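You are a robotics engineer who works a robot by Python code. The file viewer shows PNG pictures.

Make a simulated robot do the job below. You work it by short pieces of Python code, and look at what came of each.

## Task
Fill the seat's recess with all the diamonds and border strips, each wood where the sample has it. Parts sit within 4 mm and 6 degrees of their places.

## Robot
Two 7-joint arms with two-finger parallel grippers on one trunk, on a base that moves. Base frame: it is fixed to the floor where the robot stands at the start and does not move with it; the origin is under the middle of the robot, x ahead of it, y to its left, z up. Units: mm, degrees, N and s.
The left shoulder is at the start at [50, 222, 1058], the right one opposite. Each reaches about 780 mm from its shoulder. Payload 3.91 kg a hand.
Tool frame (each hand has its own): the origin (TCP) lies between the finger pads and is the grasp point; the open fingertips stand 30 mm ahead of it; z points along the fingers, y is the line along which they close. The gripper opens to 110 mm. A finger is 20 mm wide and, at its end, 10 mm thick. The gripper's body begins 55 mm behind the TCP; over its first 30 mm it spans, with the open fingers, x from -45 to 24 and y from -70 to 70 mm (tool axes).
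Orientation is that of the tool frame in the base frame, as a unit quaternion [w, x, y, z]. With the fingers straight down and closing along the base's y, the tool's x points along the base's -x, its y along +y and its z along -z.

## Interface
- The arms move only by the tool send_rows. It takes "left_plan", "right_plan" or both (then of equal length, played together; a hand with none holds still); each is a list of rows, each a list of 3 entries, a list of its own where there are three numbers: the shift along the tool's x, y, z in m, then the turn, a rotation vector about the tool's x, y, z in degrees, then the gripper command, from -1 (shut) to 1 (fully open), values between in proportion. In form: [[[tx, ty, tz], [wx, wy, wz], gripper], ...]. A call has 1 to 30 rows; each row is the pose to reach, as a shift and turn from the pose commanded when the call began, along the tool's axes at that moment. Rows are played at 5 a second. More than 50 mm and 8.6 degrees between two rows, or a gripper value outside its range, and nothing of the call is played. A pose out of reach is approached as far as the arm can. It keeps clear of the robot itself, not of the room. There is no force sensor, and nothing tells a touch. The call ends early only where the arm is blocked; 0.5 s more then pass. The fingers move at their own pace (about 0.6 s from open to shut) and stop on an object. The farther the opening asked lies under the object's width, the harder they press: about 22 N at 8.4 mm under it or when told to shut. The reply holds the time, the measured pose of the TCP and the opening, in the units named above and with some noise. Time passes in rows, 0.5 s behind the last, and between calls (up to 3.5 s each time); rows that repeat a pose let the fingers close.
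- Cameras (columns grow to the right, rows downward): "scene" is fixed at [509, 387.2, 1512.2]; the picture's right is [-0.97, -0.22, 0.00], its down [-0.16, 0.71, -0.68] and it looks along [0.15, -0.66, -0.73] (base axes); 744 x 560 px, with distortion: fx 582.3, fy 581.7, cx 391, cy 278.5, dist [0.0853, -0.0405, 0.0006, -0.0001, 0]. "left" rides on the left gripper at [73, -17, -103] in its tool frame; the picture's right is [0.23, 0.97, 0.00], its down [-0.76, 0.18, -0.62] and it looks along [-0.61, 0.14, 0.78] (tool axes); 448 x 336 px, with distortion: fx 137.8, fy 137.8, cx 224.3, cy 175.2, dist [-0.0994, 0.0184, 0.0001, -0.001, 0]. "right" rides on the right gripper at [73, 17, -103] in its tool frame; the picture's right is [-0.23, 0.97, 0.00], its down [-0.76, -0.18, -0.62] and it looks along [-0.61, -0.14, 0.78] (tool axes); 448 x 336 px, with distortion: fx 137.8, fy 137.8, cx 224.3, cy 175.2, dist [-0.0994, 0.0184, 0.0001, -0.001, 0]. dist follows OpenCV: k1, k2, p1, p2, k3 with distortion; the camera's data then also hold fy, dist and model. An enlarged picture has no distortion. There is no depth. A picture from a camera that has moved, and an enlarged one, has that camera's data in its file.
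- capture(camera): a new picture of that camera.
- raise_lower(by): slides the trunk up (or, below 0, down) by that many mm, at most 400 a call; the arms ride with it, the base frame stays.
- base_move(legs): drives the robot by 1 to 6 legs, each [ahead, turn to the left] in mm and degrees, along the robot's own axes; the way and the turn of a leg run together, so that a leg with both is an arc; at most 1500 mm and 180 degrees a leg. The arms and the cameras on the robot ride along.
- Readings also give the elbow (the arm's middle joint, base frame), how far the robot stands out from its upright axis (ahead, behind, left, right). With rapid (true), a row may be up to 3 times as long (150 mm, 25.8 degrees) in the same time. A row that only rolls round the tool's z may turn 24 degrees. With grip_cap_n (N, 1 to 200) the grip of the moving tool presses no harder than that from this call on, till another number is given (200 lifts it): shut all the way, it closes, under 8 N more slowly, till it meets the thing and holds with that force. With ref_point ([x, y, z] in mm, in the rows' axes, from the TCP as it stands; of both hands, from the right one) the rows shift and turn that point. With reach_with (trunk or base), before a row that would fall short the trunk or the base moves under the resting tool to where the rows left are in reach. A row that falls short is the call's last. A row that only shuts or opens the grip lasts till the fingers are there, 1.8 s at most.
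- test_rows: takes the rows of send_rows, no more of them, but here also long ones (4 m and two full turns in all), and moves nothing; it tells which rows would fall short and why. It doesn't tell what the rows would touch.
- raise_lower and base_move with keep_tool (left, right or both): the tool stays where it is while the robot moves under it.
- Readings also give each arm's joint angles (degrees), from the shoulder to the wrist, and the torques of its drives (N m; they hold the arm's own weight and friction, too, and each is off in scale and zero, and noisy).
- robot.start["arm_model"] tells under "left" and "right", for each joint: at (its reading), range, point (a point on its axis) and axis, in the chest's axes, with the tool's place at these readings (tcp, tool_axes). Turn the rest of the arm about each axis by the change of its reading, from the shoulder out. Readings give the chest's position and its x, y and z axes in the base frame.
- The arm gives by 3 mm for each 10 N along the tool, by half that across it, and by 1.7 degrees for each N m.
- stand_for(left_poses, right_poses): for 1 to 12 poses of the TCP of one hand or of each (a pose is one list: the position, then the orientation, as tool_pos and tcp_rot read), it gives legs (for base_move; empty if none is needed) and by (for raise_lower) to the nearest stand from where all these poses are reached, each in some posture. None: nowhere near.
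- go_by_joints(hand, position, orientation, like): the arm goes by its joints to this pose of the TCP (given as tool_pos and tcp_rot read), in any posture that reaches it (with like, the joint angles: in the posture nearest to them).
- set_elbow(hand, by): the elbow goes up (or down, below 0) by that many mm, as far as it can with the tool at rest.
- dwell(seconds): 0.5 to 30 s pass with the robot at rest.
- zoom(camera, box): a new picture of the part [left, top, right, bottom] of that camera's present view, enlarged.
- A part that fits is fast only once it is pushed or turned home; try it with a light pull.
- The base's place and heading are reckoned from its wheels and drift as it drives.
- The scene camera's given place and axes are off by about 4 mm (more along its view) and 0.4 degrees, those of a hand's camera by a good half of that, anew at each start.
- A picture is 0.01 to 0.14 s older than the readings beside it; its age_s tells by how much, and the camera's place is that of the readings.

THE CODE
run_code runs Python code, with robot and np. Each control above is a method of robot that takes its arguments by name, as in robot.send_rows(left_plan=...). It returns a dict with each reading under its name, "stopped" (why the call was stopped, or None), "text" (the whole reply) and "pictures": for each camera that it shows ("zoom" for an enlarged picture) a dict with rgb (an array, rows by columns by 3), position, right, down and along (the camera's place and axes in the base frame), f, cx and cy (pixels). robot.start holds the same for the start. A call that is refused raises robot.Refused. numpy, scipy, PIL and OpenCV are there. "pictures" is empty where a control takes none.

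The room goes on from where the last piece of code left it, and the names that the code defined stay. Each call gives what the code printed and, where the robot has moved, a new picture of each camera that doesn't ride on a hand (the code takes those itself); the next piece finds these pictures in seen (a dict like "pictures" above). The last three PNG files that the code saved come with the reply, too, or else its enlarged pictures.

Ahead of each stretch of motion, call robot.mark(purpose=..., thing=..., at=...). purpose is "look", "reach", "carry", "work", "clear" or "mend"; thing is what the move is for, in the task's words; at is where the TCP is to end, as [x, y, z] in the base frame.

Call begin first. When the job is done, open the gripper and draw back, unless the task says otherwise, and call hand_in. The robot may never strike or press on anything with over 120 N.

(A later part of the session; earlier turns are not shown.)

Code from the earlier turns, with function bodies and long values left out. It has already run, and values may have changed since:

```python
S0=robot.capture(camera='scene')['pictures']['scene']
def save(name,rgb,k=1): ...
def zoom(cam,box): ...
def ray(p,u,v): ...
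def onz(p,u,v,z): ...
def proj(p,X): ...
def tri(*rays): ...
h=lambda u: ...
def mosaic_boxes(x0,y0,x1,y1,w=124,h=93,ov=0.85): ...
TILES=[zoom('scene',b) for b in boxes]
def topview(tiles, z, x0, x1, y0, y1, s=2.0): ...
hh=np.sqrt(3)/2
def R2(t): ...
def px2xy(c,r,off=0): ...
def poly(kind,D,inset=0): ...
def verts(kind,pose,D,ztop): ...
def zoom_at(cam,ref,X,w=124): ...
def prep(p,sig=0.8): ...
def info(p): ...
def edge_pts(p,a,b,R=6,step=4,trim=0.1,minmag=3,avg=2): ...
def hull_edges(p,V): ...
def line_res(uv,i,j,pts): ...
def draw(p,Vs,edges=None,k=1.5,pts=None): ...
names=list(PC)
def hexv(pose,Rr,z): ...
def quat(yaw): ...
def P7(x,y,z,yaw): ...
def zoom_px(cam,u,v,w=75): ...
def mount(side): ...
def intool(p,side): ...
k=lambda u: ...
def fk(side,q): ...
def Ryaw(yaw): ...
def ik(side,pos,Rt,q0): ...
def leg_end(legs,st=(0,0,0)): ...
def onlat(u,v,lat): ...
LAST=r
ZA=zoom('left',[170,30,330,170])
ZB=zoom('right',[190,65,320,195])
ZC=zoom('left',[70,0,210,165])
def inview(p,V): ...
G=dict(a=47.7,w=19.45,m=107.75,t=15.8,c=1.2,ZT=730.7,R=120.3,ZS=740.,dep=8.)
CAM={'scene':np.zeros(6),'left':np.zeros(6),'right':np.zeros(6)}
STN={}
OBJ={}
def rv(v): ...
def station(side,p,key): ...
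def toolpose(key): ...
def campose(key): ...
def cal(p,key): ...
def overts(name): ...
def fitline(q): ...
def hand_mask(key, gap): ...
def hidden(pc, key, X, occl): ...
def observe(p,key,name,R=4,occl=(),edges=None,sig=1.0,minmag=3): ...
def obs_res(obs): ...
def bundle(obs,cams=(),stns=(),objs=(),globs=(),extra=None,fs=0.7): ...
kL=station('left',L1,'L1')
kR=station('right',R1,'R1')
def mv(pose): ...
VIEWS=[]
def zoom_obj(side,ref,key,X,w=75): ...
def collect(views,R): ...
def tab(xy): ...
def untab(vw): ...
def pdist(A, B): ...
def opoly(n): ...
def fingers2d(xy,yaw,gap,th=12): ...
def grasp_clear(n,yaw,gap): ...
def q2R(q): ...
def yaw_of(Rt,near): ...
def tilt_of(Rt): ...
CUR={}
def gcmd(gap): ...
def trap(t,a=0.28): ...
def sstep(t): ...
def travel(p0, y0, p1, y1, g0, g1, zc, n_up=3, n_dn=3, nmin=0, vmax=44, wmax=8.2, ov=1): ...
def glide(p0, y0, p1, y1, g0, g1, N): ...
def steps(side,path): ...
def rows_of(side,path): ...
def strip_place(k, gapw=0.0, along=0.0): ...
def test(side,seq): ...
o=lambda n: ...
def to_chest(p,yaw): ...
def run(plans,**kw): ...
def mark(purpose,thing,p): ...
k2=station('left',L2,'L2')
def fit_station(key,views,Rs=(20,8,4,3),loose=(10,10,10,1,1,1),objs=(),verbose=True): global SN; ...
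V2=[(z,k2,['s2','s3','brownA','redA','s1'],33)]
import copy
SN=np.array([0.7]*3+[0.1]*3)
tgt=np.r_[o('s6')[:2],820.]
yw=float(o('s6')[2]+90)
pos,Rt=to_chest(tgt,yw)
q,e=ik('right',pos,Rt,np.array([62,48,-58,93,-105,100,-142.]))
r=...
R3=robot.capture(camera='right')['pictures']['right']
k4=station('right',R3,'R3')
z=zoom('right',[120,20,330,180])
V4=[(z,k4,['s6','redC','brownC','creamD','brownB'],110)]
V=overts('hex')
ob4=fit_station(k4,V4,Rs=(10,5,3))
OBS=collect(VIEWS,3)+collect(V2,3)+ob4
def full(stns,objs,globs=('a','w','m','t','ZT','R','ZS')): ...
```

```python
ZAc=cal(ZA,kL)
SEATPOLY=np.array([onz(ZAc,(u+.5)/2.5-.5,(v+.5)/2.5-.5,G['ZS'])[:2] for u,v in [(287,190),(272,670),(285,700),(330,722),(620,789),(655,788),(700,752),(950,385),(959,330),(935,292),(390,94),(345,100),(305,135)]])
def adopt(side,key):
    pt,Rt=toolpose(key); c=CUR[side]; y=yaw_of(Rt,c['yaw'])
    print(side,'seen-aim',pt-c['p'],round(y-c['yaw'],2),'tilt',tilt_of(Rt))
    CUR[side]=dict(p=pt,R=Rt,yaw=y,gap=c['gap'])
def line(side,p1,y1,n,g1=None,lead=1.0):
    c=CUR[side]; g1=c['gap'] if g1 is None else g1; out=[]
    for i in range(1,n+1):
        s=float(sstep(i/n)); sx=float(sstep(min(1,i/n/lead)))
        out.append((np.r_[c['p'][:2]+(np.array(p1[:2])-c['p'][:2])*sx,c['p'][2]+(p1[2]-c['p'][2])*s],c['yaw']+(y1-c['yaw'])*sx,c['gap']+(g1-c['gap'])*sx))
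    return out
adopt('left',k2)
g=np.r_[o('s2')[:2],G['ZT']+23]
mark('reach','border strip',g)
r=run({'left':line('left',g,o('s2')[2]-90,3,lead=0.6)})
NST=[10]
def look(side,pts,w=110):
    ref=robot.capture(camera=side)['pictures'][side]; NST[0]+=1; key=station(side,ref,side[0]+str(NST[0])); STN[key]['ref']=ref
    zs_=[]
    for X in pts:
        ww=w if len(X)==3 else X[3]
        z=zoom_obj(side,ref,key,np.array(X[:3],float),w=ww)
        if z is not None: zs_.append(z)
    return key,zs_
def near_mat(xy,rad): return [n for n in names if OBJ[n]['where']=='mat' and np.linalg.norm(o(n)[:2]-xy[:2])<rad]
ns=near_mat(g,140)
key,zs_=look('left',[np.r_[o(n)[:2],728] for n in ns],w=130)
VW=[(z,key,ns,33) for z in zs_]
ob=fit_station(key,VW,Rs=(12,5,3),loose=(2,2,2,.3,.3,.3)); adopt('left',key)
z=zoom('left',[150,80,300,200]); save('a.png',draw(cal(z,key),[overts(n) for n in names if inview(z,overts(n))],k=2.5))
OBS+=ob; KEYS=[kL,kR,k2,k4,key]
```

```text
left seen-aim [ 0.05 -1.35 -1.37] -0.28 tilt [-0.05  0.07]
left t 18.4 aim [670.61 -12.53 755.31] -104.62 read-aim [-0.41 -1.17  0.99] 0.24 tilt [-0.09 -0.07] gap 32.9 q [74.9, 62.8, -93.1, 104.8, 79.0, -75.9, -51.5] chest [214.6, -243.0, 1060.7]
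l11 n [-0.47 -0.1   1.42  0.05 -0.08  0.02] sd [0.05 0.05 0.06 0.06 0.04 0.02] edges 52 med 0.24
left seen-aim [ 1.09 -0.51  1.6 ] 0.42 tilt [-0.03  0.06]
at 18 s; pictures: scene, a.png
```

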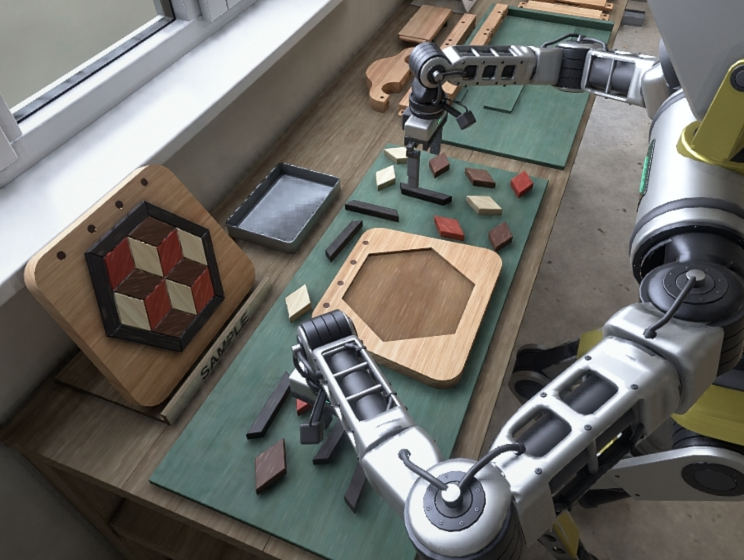

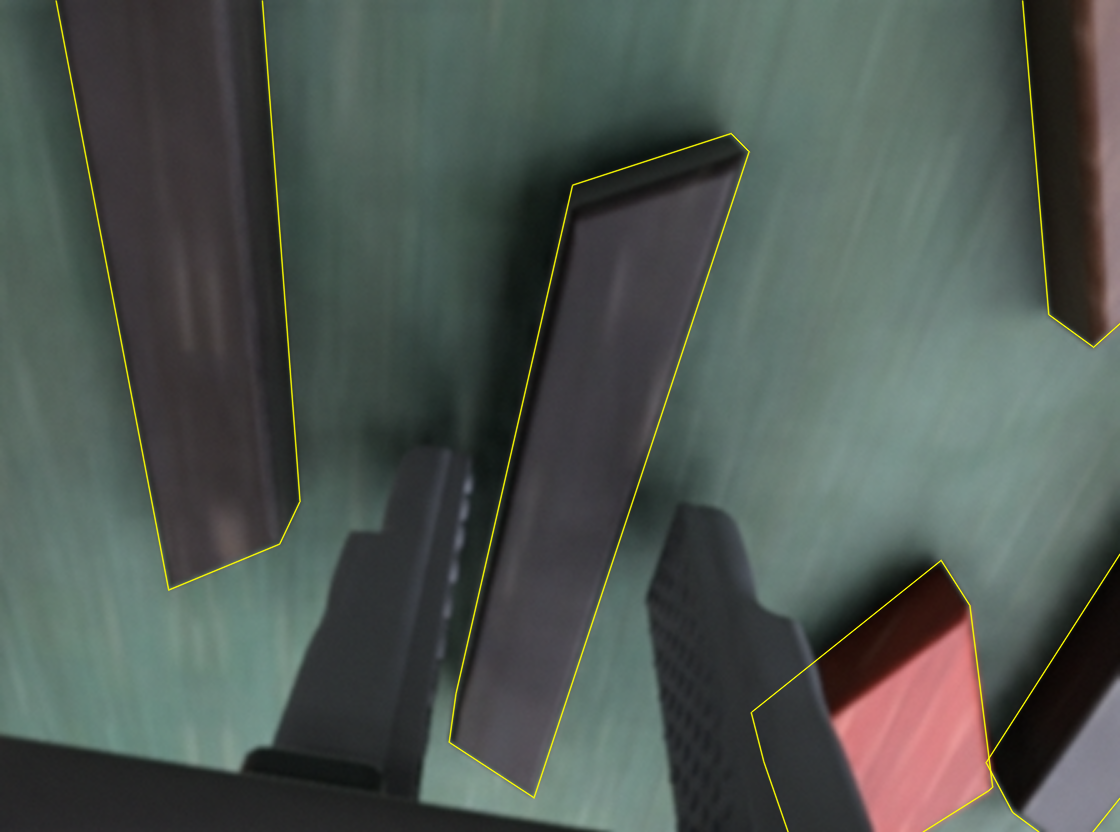

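```python
def close_on(side,n,p,yaw,width):
    c=CUR[side]; path=[]
    if np.linalg.norm(np.array(p)-c['p'])>0.8 or abs(yaw-c['yaw'])>1.0: path.append((np.array(p,float),yaw,width+7))
    else: p,yaw=c['p'],c['yaw']
    path.append((np.array(p,float),yaw,width-6))
    return run({side:path})
r=close_on('left','s2',g,o('s2')[2]-90,G['w'])
def held(n,key,side):
    # start value for a held piece from its last place on the mat
    pt,Rt=toolpose(key); y=yaw_of(Rt,CUR[side]['yaw'])
    return None
key,zs_=look('left',[np.r_[o(n)[:2],728] for n in ns],w=130)
ns2=[n for n in ns if n!='s2']
ob=fit_station(key,[(z,key,ns2,18) for z in zs_],Rs=(12,5,3),loose=(2,2,2,.3,.3,.3)); adopt('left',key)
z=zoom('left',[170,90,280,200]); save('a.png',draw(cal(z,key),[overts(n) for n in names if inview(z,overts(n))],k=2.5))
OBS+=ob; KEYS.append(key)
```

```text
left t 19.5 aim [670.61 -12.53 755.31] -104.62 read-aim [-1.21  0.03  0.09] -0.17 tilt [0.25 0.05] gap 18.7 q [74.6, 63.1, -93.2, 105.3, 78.4, -75.5, -51.6] chest [214.6, -243.1, 1060.7]
l12 n [-0.39  1.63 -0.01  0.14 -0.04  0.04] sd [0.06 0.05 0.05 0.05 0.04 0.02] edges 47 med 0.27
left seen-aim [-0.35  0.01  0.09] -0.08 tilt [0.25 0.13]
at 20 s; pictures: scene, a.png
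```

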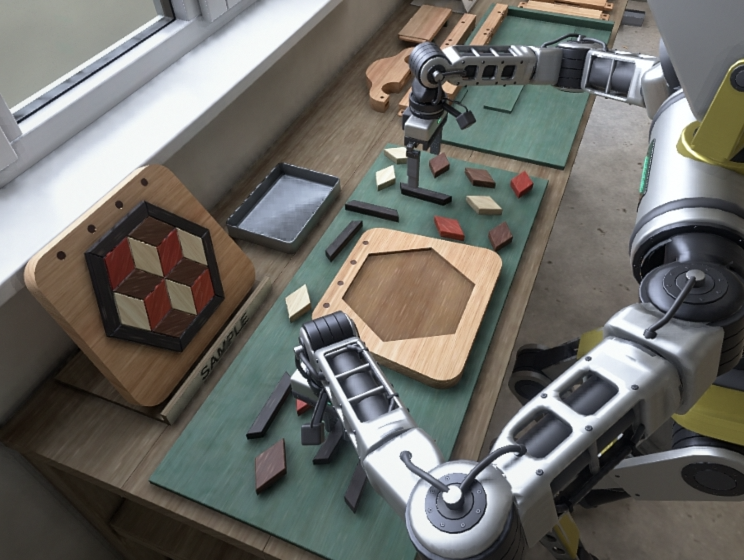

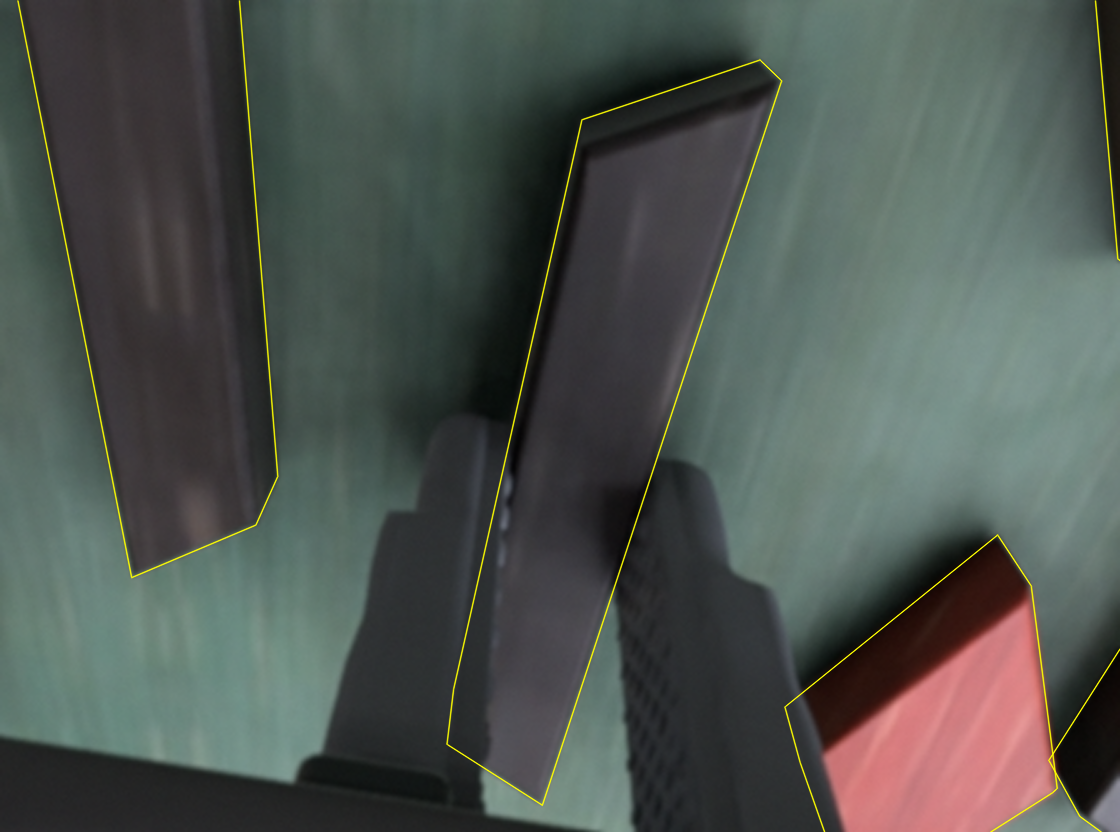

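```python
HOLD={}
def take(side,n,key):
    # piece pose in the upright tool frame, from where it lay when gripped
    pt,Rt=toolpose(key); y=yaw_of(Rt,CUR[side]['yaw'])
    F=Rt*[1,-1,-1]; loc=F.T@(np.r_[o(n)[:2],G['ZT']]-pt)
    ang=o(n)[2]-(y+180); 
    snap=np.array([90.,-90.]) if OBJ[n]['kind']=='s' else np.array([30.,-30.,150.,-150.])
    ang=snap[np.argmin(np.abs((snap-ang+180)%360-180))]
    HOLD[side]=dict(n=n,pose=np.array([loc[0],0.,ang,loc[2],0.,0.]))
    print('held',n,HOLD[side]['pose'],loc[1].round(2))
def tool_for(side,place,ztop,near):
    # TCP pose that puts the held piece at place (x,y,angle) with its top at ztop
    h_=HOLD[side]['pose']; per=360 if OBJ[HOLD[side]['n']]['kind']=='s' else 180
    y=place[2]-h_[2]-180; y+=per*np.round((near-y)/per)
    return np.r_[place[:2]-R2(y+180)@h_[:2],ztop-h_[3]],float(y)
def ztop_seat(): return G['ZS']-G['dep']+G['t']+G['cb']
take('left','s2',key)
PL={}
PL['s2']=strip_place(1,0.0,0.0)
ph,yh=tool_for('left',strip_place(1,1.8,0),ztop_seat()+13,-40)
path=travel(CUR['left']['p'],CUR['left']['yaw'],ph,yh,CUR['left']['gap'],CUR['left']['gap'],810,n_up=3,n_dn=3)
print(steps('left',path)); print(np.array([np.r_[p,y] for p,y,_ in path]))
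mark('carry','border strip',tool_for('left',PL['s2'],ztop_seat(),-40)[0])
r=run({'left':path})
V=overts('hex')
key,zs_=look('left',[np.r_[V[i],120] for i in range(6)]+[np.r_[ph[:2],ph[2]-25,150]])
OBJ['H']=dict(kind='s',pose=HOLD['left']['pose'].copy(),where=('hand',key))
z=zs_[-1]; save('a.png',draw(cal(z,key),[overts('H'),overts('hex')[:6]],k=2.5)); save('b.png',STN[key]['ref']['rgb'],2.5)
```

```text
held s2 [  0.01   0.   -90.   -23.1    0.     0.  ] -0.25
(15, np.float64(24.9), np.float64(7.8))
[[ 670.26  -12.52  763.94 -104.71]
 [ 670.26  -12.52  782.7  -104.71]
 [ 670.45  -17.03  801.47 -103.28]
 [ 671.02  -30.58  810.    -99.  ]
 [ 671.97  -52.88  810.    -91.96]
 [ 673.03  -77.72  810.    -84.12]
 [ 674.08 -102.55  810.    -76.28]
 [ 675.14 -127.39  810.    -68.43]
 [ 676.19 -152.23  810.    -60.59]
 [ 677.25 -177.07  810.    -52.75]
 [ 678.2  -199.36  810.    -45.7 ]
 [ 678.77 -212.91  806.29  -41.43]
 [ 678.97 -217.43  798.12  -40.  ]
 [ 678.97 -217.43  789.95  -40.  ]
 [ 678.97 -217.43  786.24  -40.  ]]
left t 22.8 aim [ 678.97 -217.43  786.24] -40.0 read-aim [-1.57  0.93 -2.14] -0.35 tilt [ 0.07 -0.15] gap 18.7 q [76.7, 29.4, -88.9, 93.5, 78.1, -85.2, 33.4] chest [214.3, -242.1, 1064.0]
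at 23 s; pictures: scene, a.png, b.png
```

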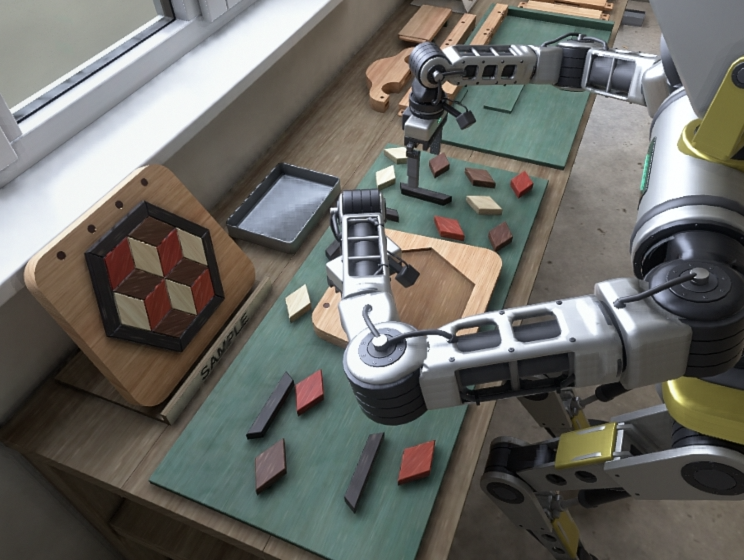

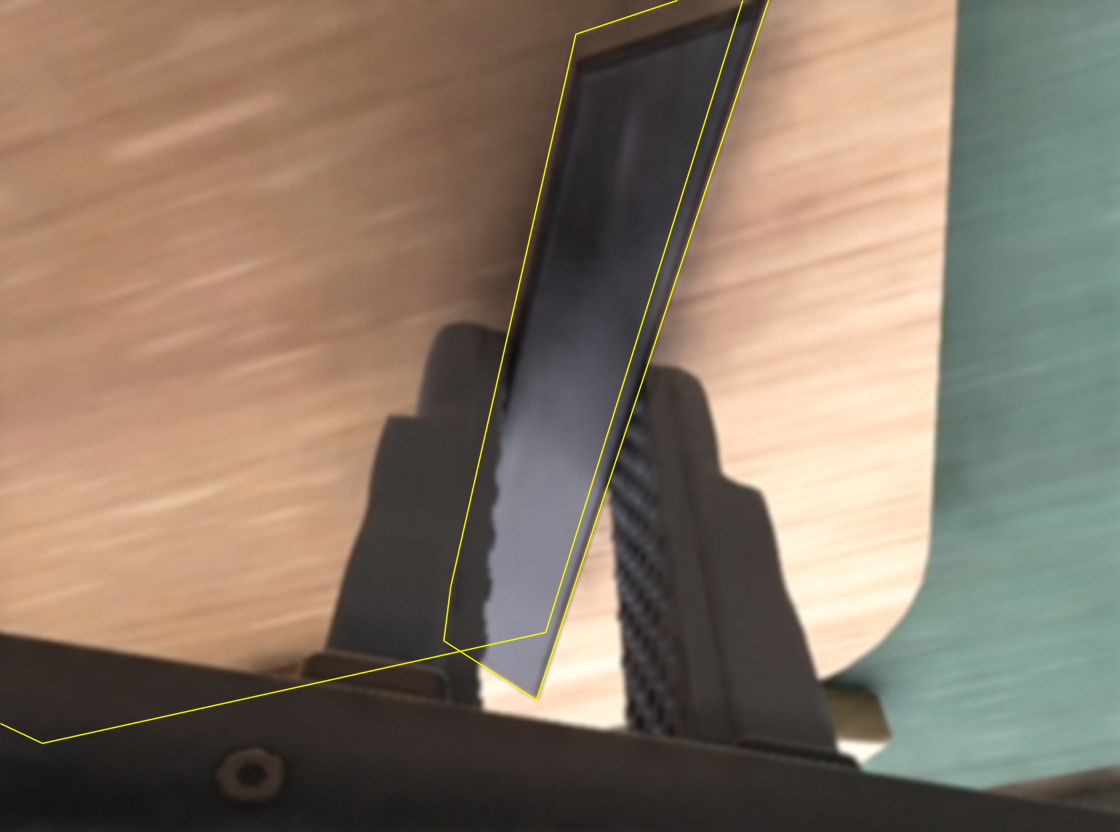

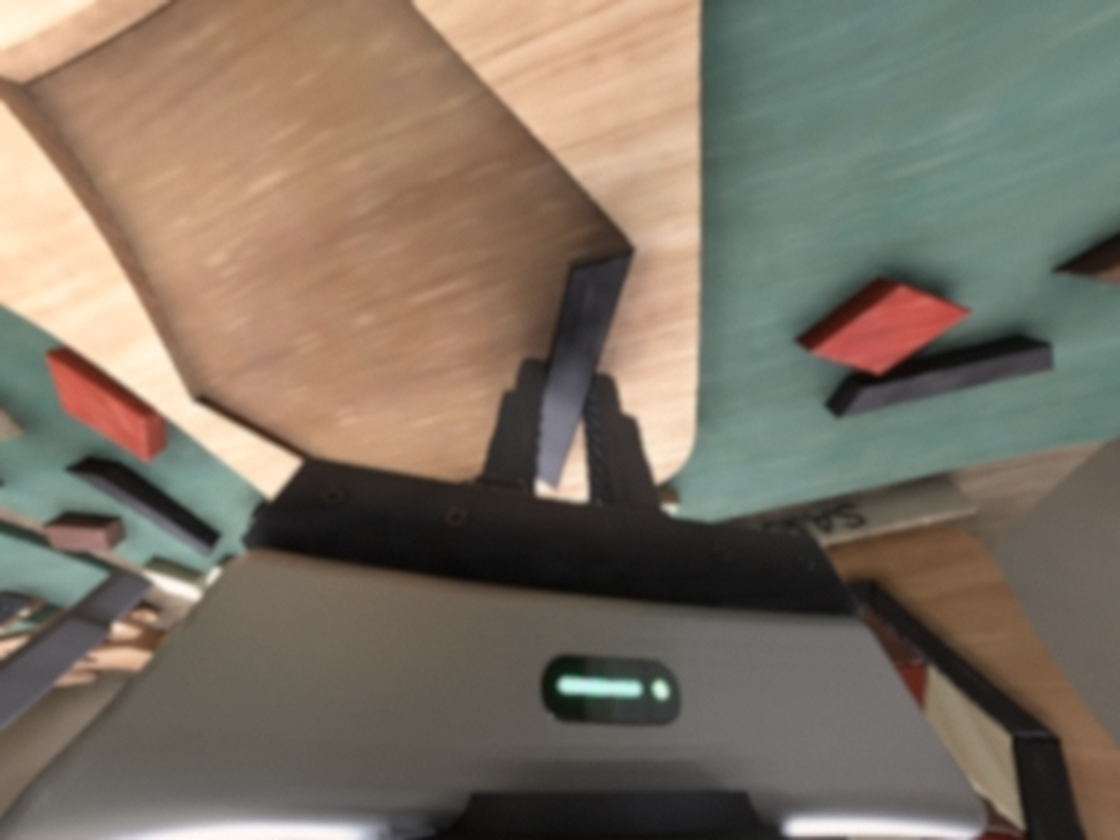

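```python
G.update(vf=135.,vn=-135.,wf=134.,wn=157.)
_overts=overts
def overts(name):
    ob_=OBJ[name]
    if ob_['kind']!='o': return _overts(name)
    h_=OBJ['hex']['pose']; wl=lambda v:G['wn']+(G['wf']-G['wn'])*(v+135)/270
    q=np.array([(G['vf'],-95),(G['vf'],95),(95,wl(95)),(-95,wl(-95)),(G['vn'],112),(G['vn'],-112),(-95,-wl(-95)),(95,-wl(95))])
    return np.c_[q@R2(h_[2]).T+h_[:2],np.full(8,G['ZS'])]
OBJ['out']=dict(kind='o',pose=np.zeros(3),where='seat'); OE=[(0,1),(2,3),(4,5),(6,7)]
tp=np.array([tab(p) for p in SEATPOLY]); print(tp.round(1).tolist())
for R in (14,6,3):
    obo=[]
    for p,kk,gp in [(ZA,kL,110),(ZB,kR,110),(ZC,kL,110)]+[(t,'scene',None) for t in TILES]+[(v[0],k4,110) for v in V4]:
        obo+=observe(p,kk,'out',R=R,edges=OE,occl=hand_mask(kk,gp) if gp else [])
    s,sd=bundle(obo,globs=('vf','vn','wf','wn'),fs=3 if R>6 else .7); print([round(G[q],2) for q in ('vf','vn','wf','wn')],len(obo),np.median(np.abs(obs_res(obo))).round(2),np.percentile(np.abs(obs_res(obo)),85).round(2))
OBS+=obo
FILLED=set()   # walls that have their strip
def seat_solid(): return np.vstack([np.c_[SEATPOLY,np.full(len(SEATPOLY),z)] for z in (G['ZS']-26,G['ZS']-0.3)])
def see_all(p,key,gap,R,heldname=None,skip=(),placed=False):
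    pc=cal(p,key); oc=hand_mask(key,gap) if gap else []
    live=[n for n in names if n not in skip]
    vs={n:overts(n) for n in live}
    if heldname: oc=oc+[grow(overts(heldname),1.5)]
    vis=[n for n in live if inview(pc,vs[n])]; ob=[]
    for n in vis:
        oth=[grow(vs[m],0.6) for m in vis if m!=n and np.linalg.norm(o(m)[:2]-o(n)[:2])<130]
        if OBJ[n]['where']=='mat': ob+=observe(p,key,n,R=R,occl=oc+oth+[seat_solid()])
    oth=[grow(vs[m],1.0) for m in live if OBJ[m]['where']=='seat']
    ob+=obs_long(p,key,'out',OE,R,oc+oth)
    ob+=obs_long(p,key,'hex',[((k_-1)%6,k_) for k_ in range(6) if k_ not in FILLED],R,oc+oth)
    return ob
def grow(V,d):
    c=V.mean(0); u=V-c; return V+d*u/np.linalg.norm(u,axis=1)[:,None]*1.5
def obs_long(p,key,name,edges,R,occl):
    pc=cal(p,key); V=overts(name); out=[]; H,W=p['rgb'].shape[:2]
    for i,j in edges:
        X=V[i]+np.linspace(0.02,0.98,120)[:,None]*(V[j]-V[i]); ok=(X-pc['position'])@pc['along']>30
        if ok.sum()<5: continue
        X=X[ok]; uv=proj(pc,X); ok=(uv[:,0]>8)&(uv[:,0]<W-8)&(uv[:,1]>8)&(uv[:,1]<H-8)
        if ok.sum()<5: continue
        X=X[ok];uv=uv[ok]; vis=~hidden(pc,key,X,occl)
        if vis.sum()<5: continue
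        X=X[vis];uv=uv[vis]; L=np.linalg.norm(uv[-1]-uv[0])
        if L<25: continue
        q=edge_pts(pc,uv[0],uv[-1],R,step=max(2,L/40),trim=0.02)
        if len(q)<5: continue
        dmin=np.abs(((q[:,None]-uv[None])@((uv[-1]-uv[0])/L))).min(1); q=q[dmin<max(3,L/50)]
        f=fitline(q)
        if f is None or np.linalg.norm(f[0][1]-f[0][0])<10: continue
        t=f[0][1]-f[0][0]; t/=np.linalg.norm(t); t0=(uv[-1]-uv[0])/L
        if abs(t[0]*t0[1]-t[1]*t0[0])>0.08: continue
        out.append(dict(key=key,obj=name,i=i,j=j,ray=np.c_[(f[0]-[p['cx'],p['cy']])/p['f'],np.ones(2)],wt=p['f']*min(1,np.sqrt(f[1]/12)),px=f[0],pic=p))
    return out
HB=[[x,y,x+140,y+105] for y in (0,92) for x in (10,110,200,298)]
def snap(side):
    ref=robot.capture(camera=side)['pictures'][side]; NST[0]+=1; key=station(side,ref,side[0]+str(NST[0])); STN[key]['ref']=ref
    STN[key]['tiles']=[zoom(side,b) for b in HB]; STN[key]['mid']=zoom(side,[158,96,290,195]); return key
def locate(side,key,gap,heldname=None,skip=(),Rs=(10,5,3)):
    global SN
    old=SN; SN=np.array([1.5]*3+[0.2]*3)
    for R in Rs:
        ob=sum([see_all(t,key,gap,R,heldname,skip) for t in STN[key]['tiles']],[])
        s,sd=bundle(ob,stns=(key,),fs=3 if R>6 else 0.7)
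    SN=old; rr=np.abs(obs_res(ob)).max(1)
    print(key,'n',STN[key]['n'],'sd',sd[:6],'edges',len(ob),'med',np.median(rr).round(2),'bad',int((rr>1).sum()))
    return ob
def fit_held(side,key,gap,prior=(1.0,0.3,0.4,0.3,0.4,0.4)):
    H=OBJ['H']; p0=HOLD[side]['pose'].copy()
    for R in (5,3):
        ob=sum([observe(t,key,'H',R=R,occl=hand_mask(key,gap)) for t in [STN[key]['mid']]+STN[key]['tiles']],[])
        s,sd=bundle(ob,objs=('H',),extra=lambda:(H['pose']-p0)/np.array(prior))
    print('in hand',H['pose']-p0,'sd',sd,'edges',len(ob),'med',np.median(np.abs(obs_res(ob))).round(2))
    return ob
def show(key,name='a.png',extra=(),pic=None,k=2.5):
    z=pic or STN[key]['mid']; pc=cal(z,key)
    im=draw(pc,[overts(n) for n in list(extra)+[m for m in names if m not in [h_['n'] for h_ in HOLD.values()]] if inview(pc,overts(n))],k=k); save(name,im)
key=snap('left'); OBJ['H']['where']=('hand',key)
ob=locate('left',key,19,'H',skip=('s2',)); fit_held('left',key,19); adopt('left',key)
OBS+=ob; KEYS.append(key)
```

```text
[[-99.0, -154.9], [108.2, -133.9], [125.5, -123.7], [133.3, -94.6], [134.8, 100.3], [128.4, 122.3], [96.6, 137.6], [-108.1, 153.4], [-126.5, 142.8], [-135.2, 123.2], [-135.2, -120.4], [-129.5, -136.8], [-116.4, -150.3]]
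[134.88, -134.83, 131.75, 157.98] 17 0.24 0.65
[134.87, -134.79, 131.74, 157.99] 17 0.23 0.68
[134.87, -134.79, 131.77, 157.93] 18 0.21 0.69
l14 n [-0.55 -0.09  0.62 -0.06 -0.06 -0.01] sd [0.1  0.07 0.06 0.03 0.06 0.01] edges 31 med 0.33 bad 3
in hand [-0.22 -0.04  0.09 -0.19 -0.49  0.21] sd [0.12 0.1  0.15 0.29 0.39 0.39] edges 10 med 0.31
left seen-aim [-0.73  0.52 -0.42] -0.34 tilt [ 0.02 -0.13]
at 23 s; pictures: 205_zoom.png, 206_zoom.png, 207_zoom.png
```

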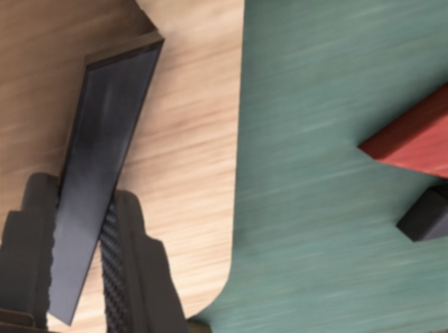

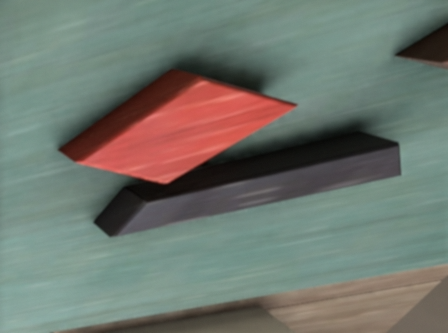

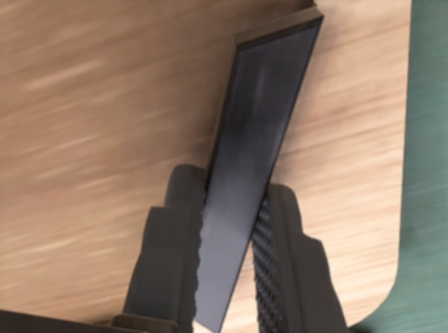

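```python
def piece_now(side):
    c=CUR[side]; h_=HOLD[side]['pose']; F=c['R']*[1,-1,-1]; X=F@np.array([h_[0],h_[1],h_[3]])+c['p']
    return np.r_[X[:2],c['yaw']+180+h_[2]],X[2]
def lower(side,entry,final,zfin,zin):
    # entry: pose clear of all neighbours for going down; final: snug pose; zin: top height from which the shift may begin
    c=CUR[side]; _,z0=piece_now(side); gp=c['gap']; path=[]
    pe,ye=tool_for(side,entry,z0,c['yaw']); 
    zs_=[z0-0.12*(z0-zin),z0-0.55*(z0-zin),zin]
    for z_ in zs_:
        p,y=tool_for(side,entry,z_,c['yaw']); path.append((p,y,gp))
    for s_ in (0.5,1.0):
        p,y=tool_for(side,entry+(final-entry)*s_,zin+(zfin-zin)*min(1,s_*1.6),c['yaw']); path.append((p,y,gp))
    return run({side:path})
def relook(side,gap):
    key=snap(side); n=HOLD[side]['n']; OBJ['H']=dict(kind=OBJ[n]['kind'],pose=HOLD[side]['pose'].copy(),where=('hand',key))
    ob=locate(side,key,gap,'H',skip=[h_['n'] for h_ in HOLD.values()]); fit_held(side,key,gap); adopt(side,key)
    OBS.extend(ob); KEYS.append(key); return key
def report(side,goal):
    ps,z_=piece_now(side); d=R2(-goal[2])@(ps[:2]-goal[:2]); per=360 if OBJ[HOLD[side]['n']]['kind']=='s' else 180
    print('piece-goal (own axes)',d,'turn',round((ps[2]-goal[2]+per/2)%per-per/2,2),'above floor',round(z_-ztop_seat(),2))
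r=lower('left',strip_place(1,1.6,0),strip_place(1,-0.1,0),ztop_seat()+0.3,ztop_seat()+2)
key=relook('left',19); report('left',PL['s2']); show(key,extra=('H',))
```

```text
left t 24.1 aim [ 680.19 -215.97  773.54] -40.0 read-aim [-1.09 -1.53 -0.04] 0.23 tilt [-0.08 -0.22] gap 18.7 q [75.5, 29.1, -89.3, 92.3, 77.1, -84.1, 33.2] chest [214.2, -242.1, 1064.0]
l15 n [-0.52  1.2   1.08  0.03 -0.13  0.01] sd [0.13 0.08 0.07 0.06 0.08 0.02] edges 24 med 0.33 bad 2
in hand [-0.02 -0.05  0.15 -0.18 -0.4   0.17] sd [0.12 0.1  0.14 0.29 0.39 0.39] edges 11 med 0.2
left seen-aim [-0.21 -0.65  0.48] 0.14 tilt [ 0.   -0.13]
piece-goal (own axes) [-0.57 -0.29] turn 0.14 above floor 0.78
at 24 s; pictures: scene, a.png
```

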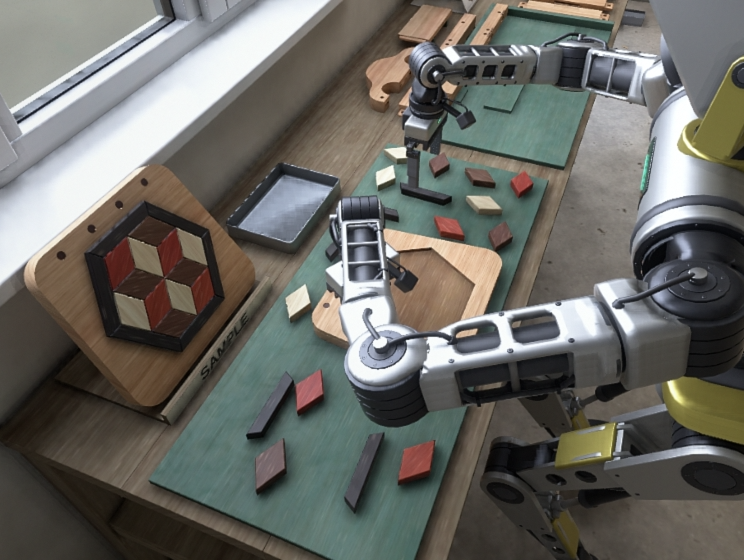

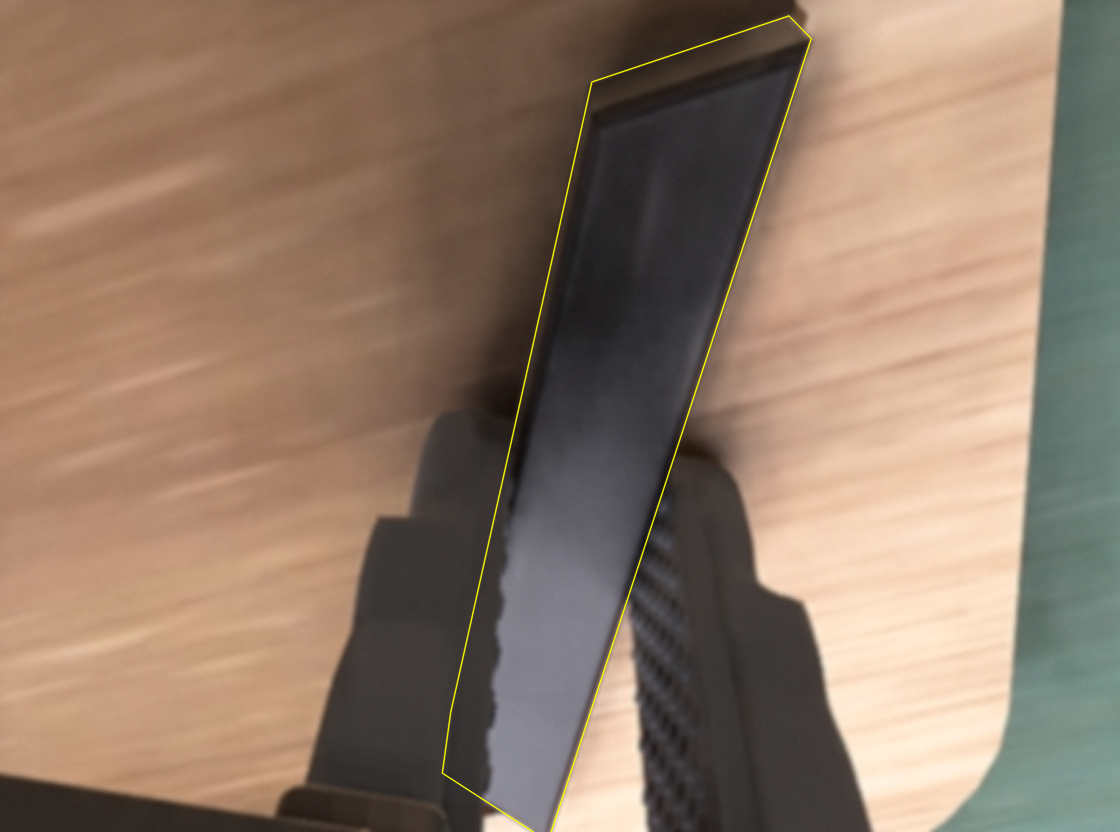

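```python
def release(side,goal,zgoal,opening,thing,fix=True,up=24):
    c=CUR[side]; n=HOLD[side]['n']; path=[]; p,y=c['p'],c['yaw']
    if fix:
        p,y=tool_for(side,goal,zgoal,c['yaw']); path.append((p,y,c['gap'])); pose=np.array(goal,float)
    else: pose=piece_now(side)[0]
    path.append((p,y,opening))
    for f_ in (0.25,0.75,1.0): path.append((p+[0,0,up*f_],y,opening))
    mark('clear',thing,p+[0,0,up])
    r=run({side:path})
    OBJ[n+'_mat']=dict(kind=OBJ[n]['kind'],pose=OBJ[n]['pose'].copy(),where='mat')
    for ob_ in OBS:
        if ob_['obj']==n: ob_['obj']=n+'_mat'
    OBJ[n].update(pose=pose.copy(),where='seat'); del HOLD[side]
    return r
r=release('left',strip_place(1,0.0,0),ztop_seat()+0.2,33,'border strip'); FILLED.add(1)
key=snap('left'); ob=locate('left',key,33); adopt('left',key); show(key)
```

```text
left t 25.8 aim [ 680.12 -216.05  797.44] -40.0 read-aim [-0.72  0.65 -1.94] 0.01 tilt [-0.04 -0.11] gap 32.9 q [77.4, 29.7, -87.7, 94.0, 78.9, -86.7, 33.8] chest [214.2, -242.1, 1064.0]
l16 n [-1.31  0.72  0.35  0.12 -0.08 -0.02] sd [0.12 0.08 0.06 0.03 0.06 0.01] edges 33 med 0.4 bad 2
left seen-aim [-0.66  0.34  0.06] 0.19 tilt [ 0.08 -0.14]
at 26 s; pictures: scene, a.png
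```

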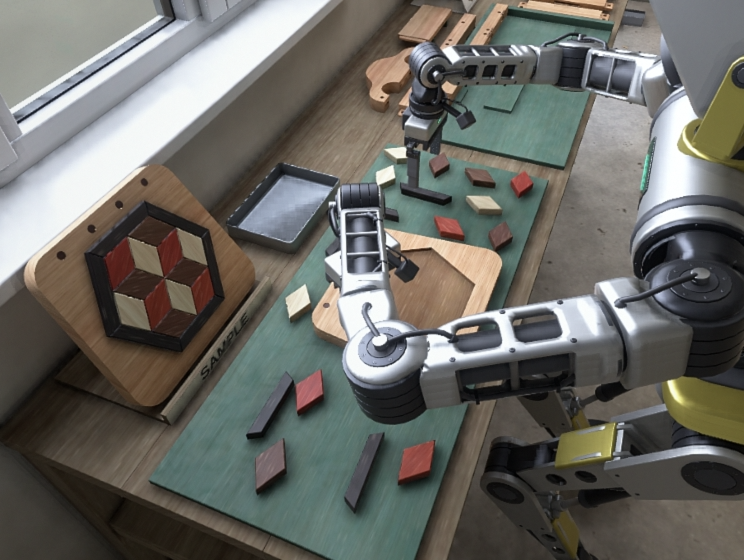

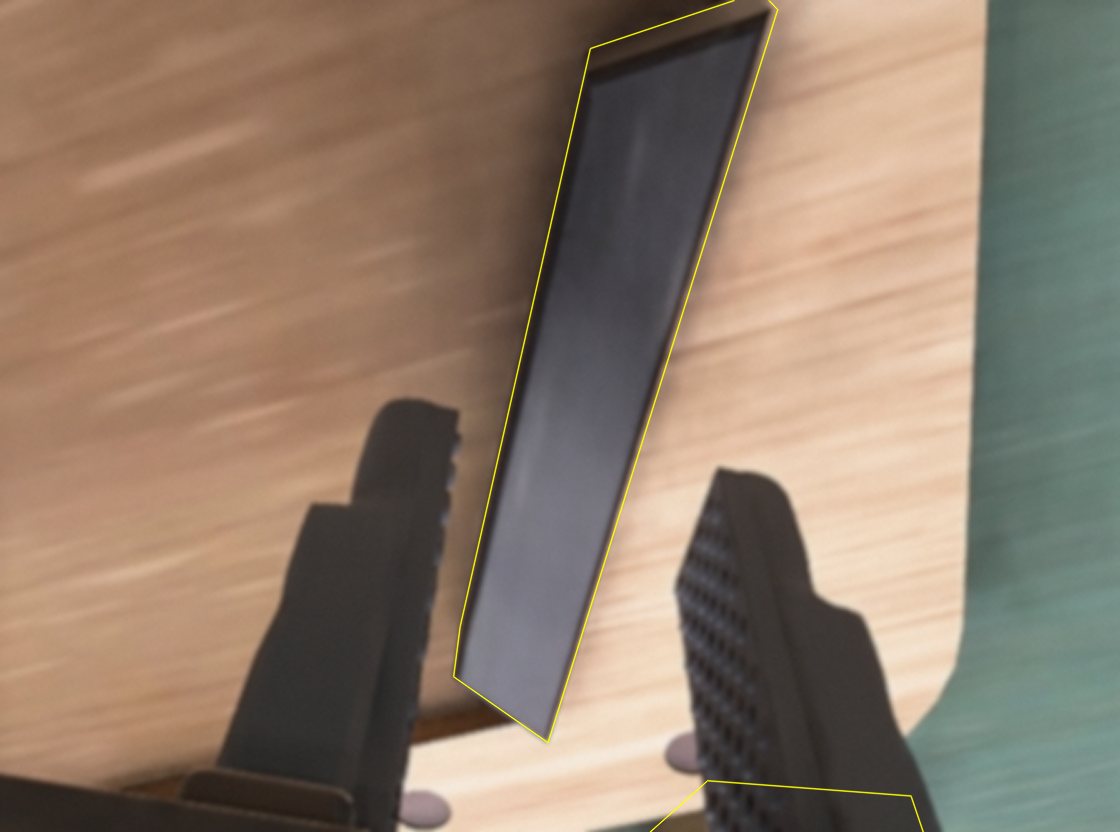

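```python
def reach(side,n,yaw,opening,depth,thing,zc=None):
    c=CUR[side]; g=np.r_[o(n)[:2],G['ZT']+30-depth]; zc=max(c['p'][2],797) if zc is None else zc
    path=travel(c['p'],c['yaw'],g,yaw,c['gap'],opening,zc,n_up=0 if abs(zc-c['p'][2])<1 else 2,n_dn=4,ov=1)
    path[-1]=(g,yaw,opening); print(steps(side,path),'clear',grasp_clear(n,yaw,opening))
    mark('reach',thing,g); r=run({side:path})
    key=snap(side); ob=locate(side,key,opening); adopt(side,key); OBS.extend(ob); KEYS.append(key)
    return key,g
def placed_edges(pc,n):
    # shoulder edges on the far side (outline), foot and shoulder edges where the side faces the camera
    V=overts(n); return hull_edges(pc,V)
def rim_solids():
    h_=OBJ['hex']['pose']; out=[]
    for k_ in range(6):
        q=np.array([(G['R']*hh+0.2,-70),(G['R']*hh+0.2,70),(G['R']*hh+30,70),(G['R']*hh+30,-70)])@R2(h_[2]+60*k_).T+h_[:2]
        out.append(np.vstack([np.c_[q,np.full(4,z)] for z in (G['ZS']-9,G['ZS'])]))
    return out
def scene_seat():
    h_=OBJ['hex']['pose']; pc=cal(S0,'scene')
    return [zoom_at('scene',pc,np.r_[untab(vw),745]) for vw in ((50,55),(50,-55),(-50,55),(-50,-55))]
def fit_placed(ns,views,Rs=(5,3),prior=(1.,1.,1.)):
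    p0={n:o(n).copy() for n in ns}; seat=[m for m in names if OBJ[m]['where']=='seat']
    for R in Rs:
        ob=[]
        for p,key,gap in views:
            for n in ns:
                oc=(hand_mask(key,gap) if gap else [])+rim_solids()+[grow(overts(m),0.3) for m in seat if m!=n]
                ob+=observe(p,key,n,R=R,occl=oc)
        s,sd=bundle(ob,objs=ns,extra=lambda:np.concatenate([(o(n)-p0[n])/np.array(prior) for n in ns]))
    for i,n in enumerate(ns): print(n,'moved (own axes)',R2(-p0[n][2])@(o(n)[:2]-p0[n][:2]),round(o(n)[2]-p0[n][2],2),'sd',sd[3*i:3*i+3],'edges',sum(x['obj']==n for x in ob))
    return ob
keyup=key
key,g=reach('left','s1',o('s1')[2]-90,32,7,'border strip')
show(key)
SS=scene_seat()
ob=fit_placed(['s2'],[(p,'scene',None) for p in SS]+[(STN[keyup]['mid'],keyup,33)]); print(obs_res(ob).round(1).tolist())
save('b.png',draw(cal(SS[0],'scene'),[overts('s2')],k=1.5))
```

```text
(13, np.float64(28.0), np.float64(8.0)) clear (6.5, 'redA')
left t 28.7 aim [780.63 -32.01 755.31] -99.78 read-aim [ 2.87 -0.49  1.09] -0.04 tilt [-0.3   0.35] gap 32.9 q [75.8, 44.2, -89.6, 71.9, 83.2, -78.3, -62.1] chest [213.4, -242.7, 1062.3]
l17 n [-0.36  0.52  0.27 -0.03 -0.01  0.04] sd [0.06 0.11 0.23 0.13 0.05 0.03] edges 27 med 0.45 bad 5
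left seen-aim [2.47 0.6  1.16] 0.1 tilt [-0.19  0.2 ]
s2 moved (own axes) [-0.31 -0.43] 0.27 sd [0.05 0.07 0.07] edges 16
[[-0.1, 0.3], [0.2, 0.0], [0.3, -0.2], [0.0, 0.0], [-0.4, -0.5], [0.2, 0.0], [0.1, -0.2], [-0.0, 0.0], [0.1, 0.5], [0.1, 0.0], [-0.0, -0.1], [0.1, 0.2], [0.0, 0.1], [0.8, 1.7], [2.8, 2.5], [0.3, 0.1]]
at 29 s; pictures: scene, a.png, b.png
```

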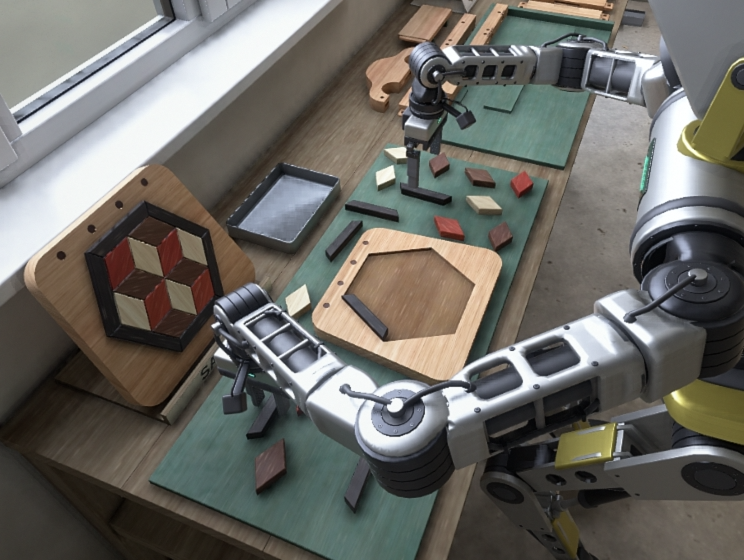

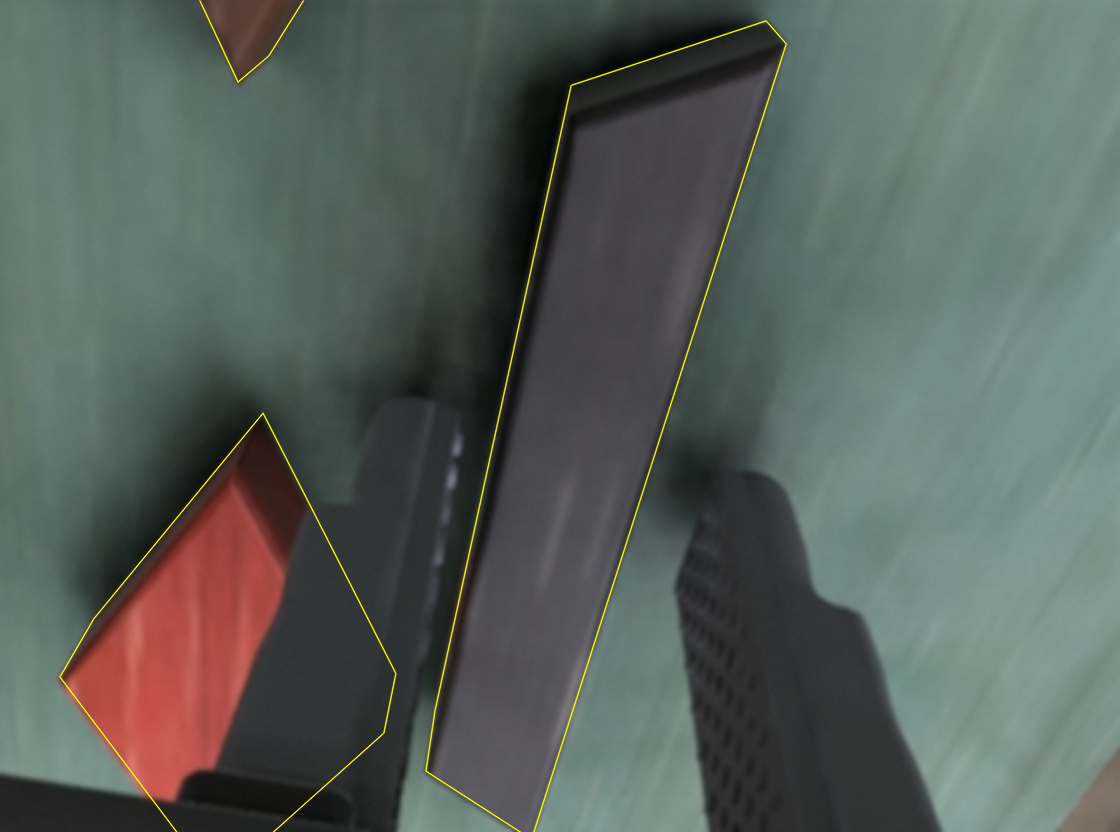

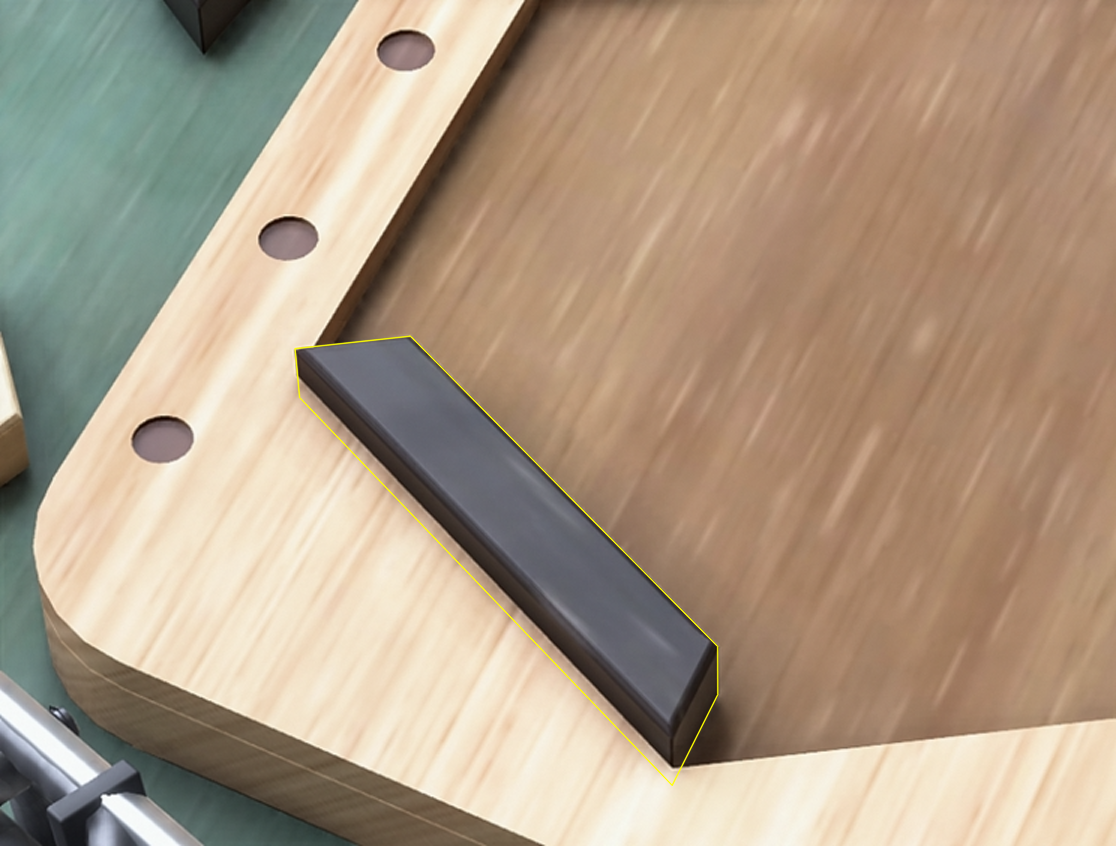

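```python
def grasp(side,n,g,yaw):
    width=G['w'] if OBJ[n]['kind']=='s' else G['a']*hh
    c=CUR[side]; path=[]
    if np.linalg.norm(np.array(g)-c['p'])>0.8 or abs(yaw-c['yaw'])>1.0: p=np.array(g,float); path.append((p,yaw,width+8))
    else: p,yaw=c['p'],c['yaw']
    path.append((p,yaw,width-7)); r=run({side:path})
    gap=r[side+'_finger_gap']
    if abs(gap-width)>3: raise RuntimeError('gap %s'%gap)
    key=snap(side); ob=locate(side,key,gap,skip=(n,)); adopt(side,key); take(side,n,key)
    OBJ['H']=dict(kind=OBJ[n]['kind'],pose=HOLD[side]['pose'].copy(),where=('hand',key)); fit_held(side,key,gap)
    return key,gap
def carry(side,place,final,thing,near,above=21.5,zc=None):
    # hover with the piece's foot about 4 mm over the laid pieces
    c=CUR[side]; ph,yh=tool_for(side,place,ztop_seat()+above,near); zc=zc or ph[2]+14
    path=travel(c['p'],c['yaw'],ph,yh,c['gap'],c['gap'],zc,n_up=3,n_dn=3); print(steps(side,path))
    mark('carry',thing,tool_for(side,final,ztop_seat(),near)[0]); r=run({side:path})
    return relook(side,r[side+'_finger_gap'])
def through(side,wps):
    c=CUR[side]; return run({side:[tool_for(side,np.array(ps,float),ztop_seat()+dz,c['yaw'])+(c['gap'],) for ps,dz in wps]})
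def clearances(kind,pose,skip=()):
    P=poly(kind,G)@R2(pose[2]).T+pose[:2]; h_=OBJ['hex']['pose']; out={}
    for k_ in range(6):
        d=G['R']*hh-((P-h_[:2])@(R2(h_[2]+60*k_)@[1,0])).max()
        if d<5: out['wall%d'%k_]=round(float(d),2)
    for m in names:
        if OBJ[m]['where']=='seat' and m not in skip:
            d=pdist(P,opoly(m))
            if d<5: out[m]=round(float(d),2)
    return out
key,gap=grasp('left','s1',g,o('s1')[2]-90)
for d_,a_ in ((1.6,-2.4),(1.6,-0.3),(-0.1,0.4)): print(clearances('s',strip_place(0,d_,a_)))
key=carry('left',strip_place(0,1.6,-2.4),strip_place(0),'border strip',-100); show(key,extra=('H',)); save('b.png',STN[key]['ref']['rgb'],2.5)
```

```text
left t 29.5 aim [780.63 -32.01 755.31] -99.78 read-aim [-1.33 -0.89  0.09] -0.03 tilt [-0.16  0.01] gap 18.6 q [75.6, 44.8, -89.5, 73.2, 83.0, -77.9, -61.5] chest [213.2, -242.8, 1062.3]
l18 n [ 0.74  0.13  0.71 -0.1   0.06  0.18] sd [0.07 0.14 0.27 0.14 0.06 0.03] edges 19 med 0.35 bad 3
left seen-aim [-0.45  0.12  0.37] 0.08 tilt [-0.11  0.08]
held s1 [ -0.07   0.   -90.   -23.37   0.     0.  ] -0.52
in hand [-0.14 -0.08  0.1   0.27  0.52 -0.14] sd [0.1  0.1  0.15 0.28 0.33 0.38] edges 11 med 0.19
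{'wall0': 1.6, 'wall1': 3.36, 'wall5': -0.8, 's2': 1.79}
{'wall0': 1.6, 'wall1': 1.54, 'wall5': 1.02, 's2': -0.03}
{'wall0': -0.1, 'wall1': 0.08, 'wall5': 0.78, 's2': 0.22}
(13, np.float64(41.9), np.float64(0.0))
left t 32.4 aim [ 710.09 -305.86  795.02] -100.0 read-aim [-1.99 -2.14 -2.02] -0.3 tilt [-0.16  0.01] gap 18.6 q [80.5, 10.7, -90.6, 71.5, 81.9, -84.8, -29.7] chest [214.1, -242.2, 1060.2]
l19 n [ 0.36  0.75 -0.83 -0.08 -0.1  -0.02] sd [0.15 0.13 0.12 0.08 0.05 0.02] edges 25 med 0.14 bad 0
in hand [-0.21 -0.09 -0.07 -0.18 -0.46  0.15] sd [0.12 0.1  0.15 0.29 0.39 0.39] edges 11 med 0.15
left seen-aim [-0.77 -0.46 -0.99] -0.2 tilt [-0.05  0.02]
at 32 s; pictures: scene, a.png, b.png
```

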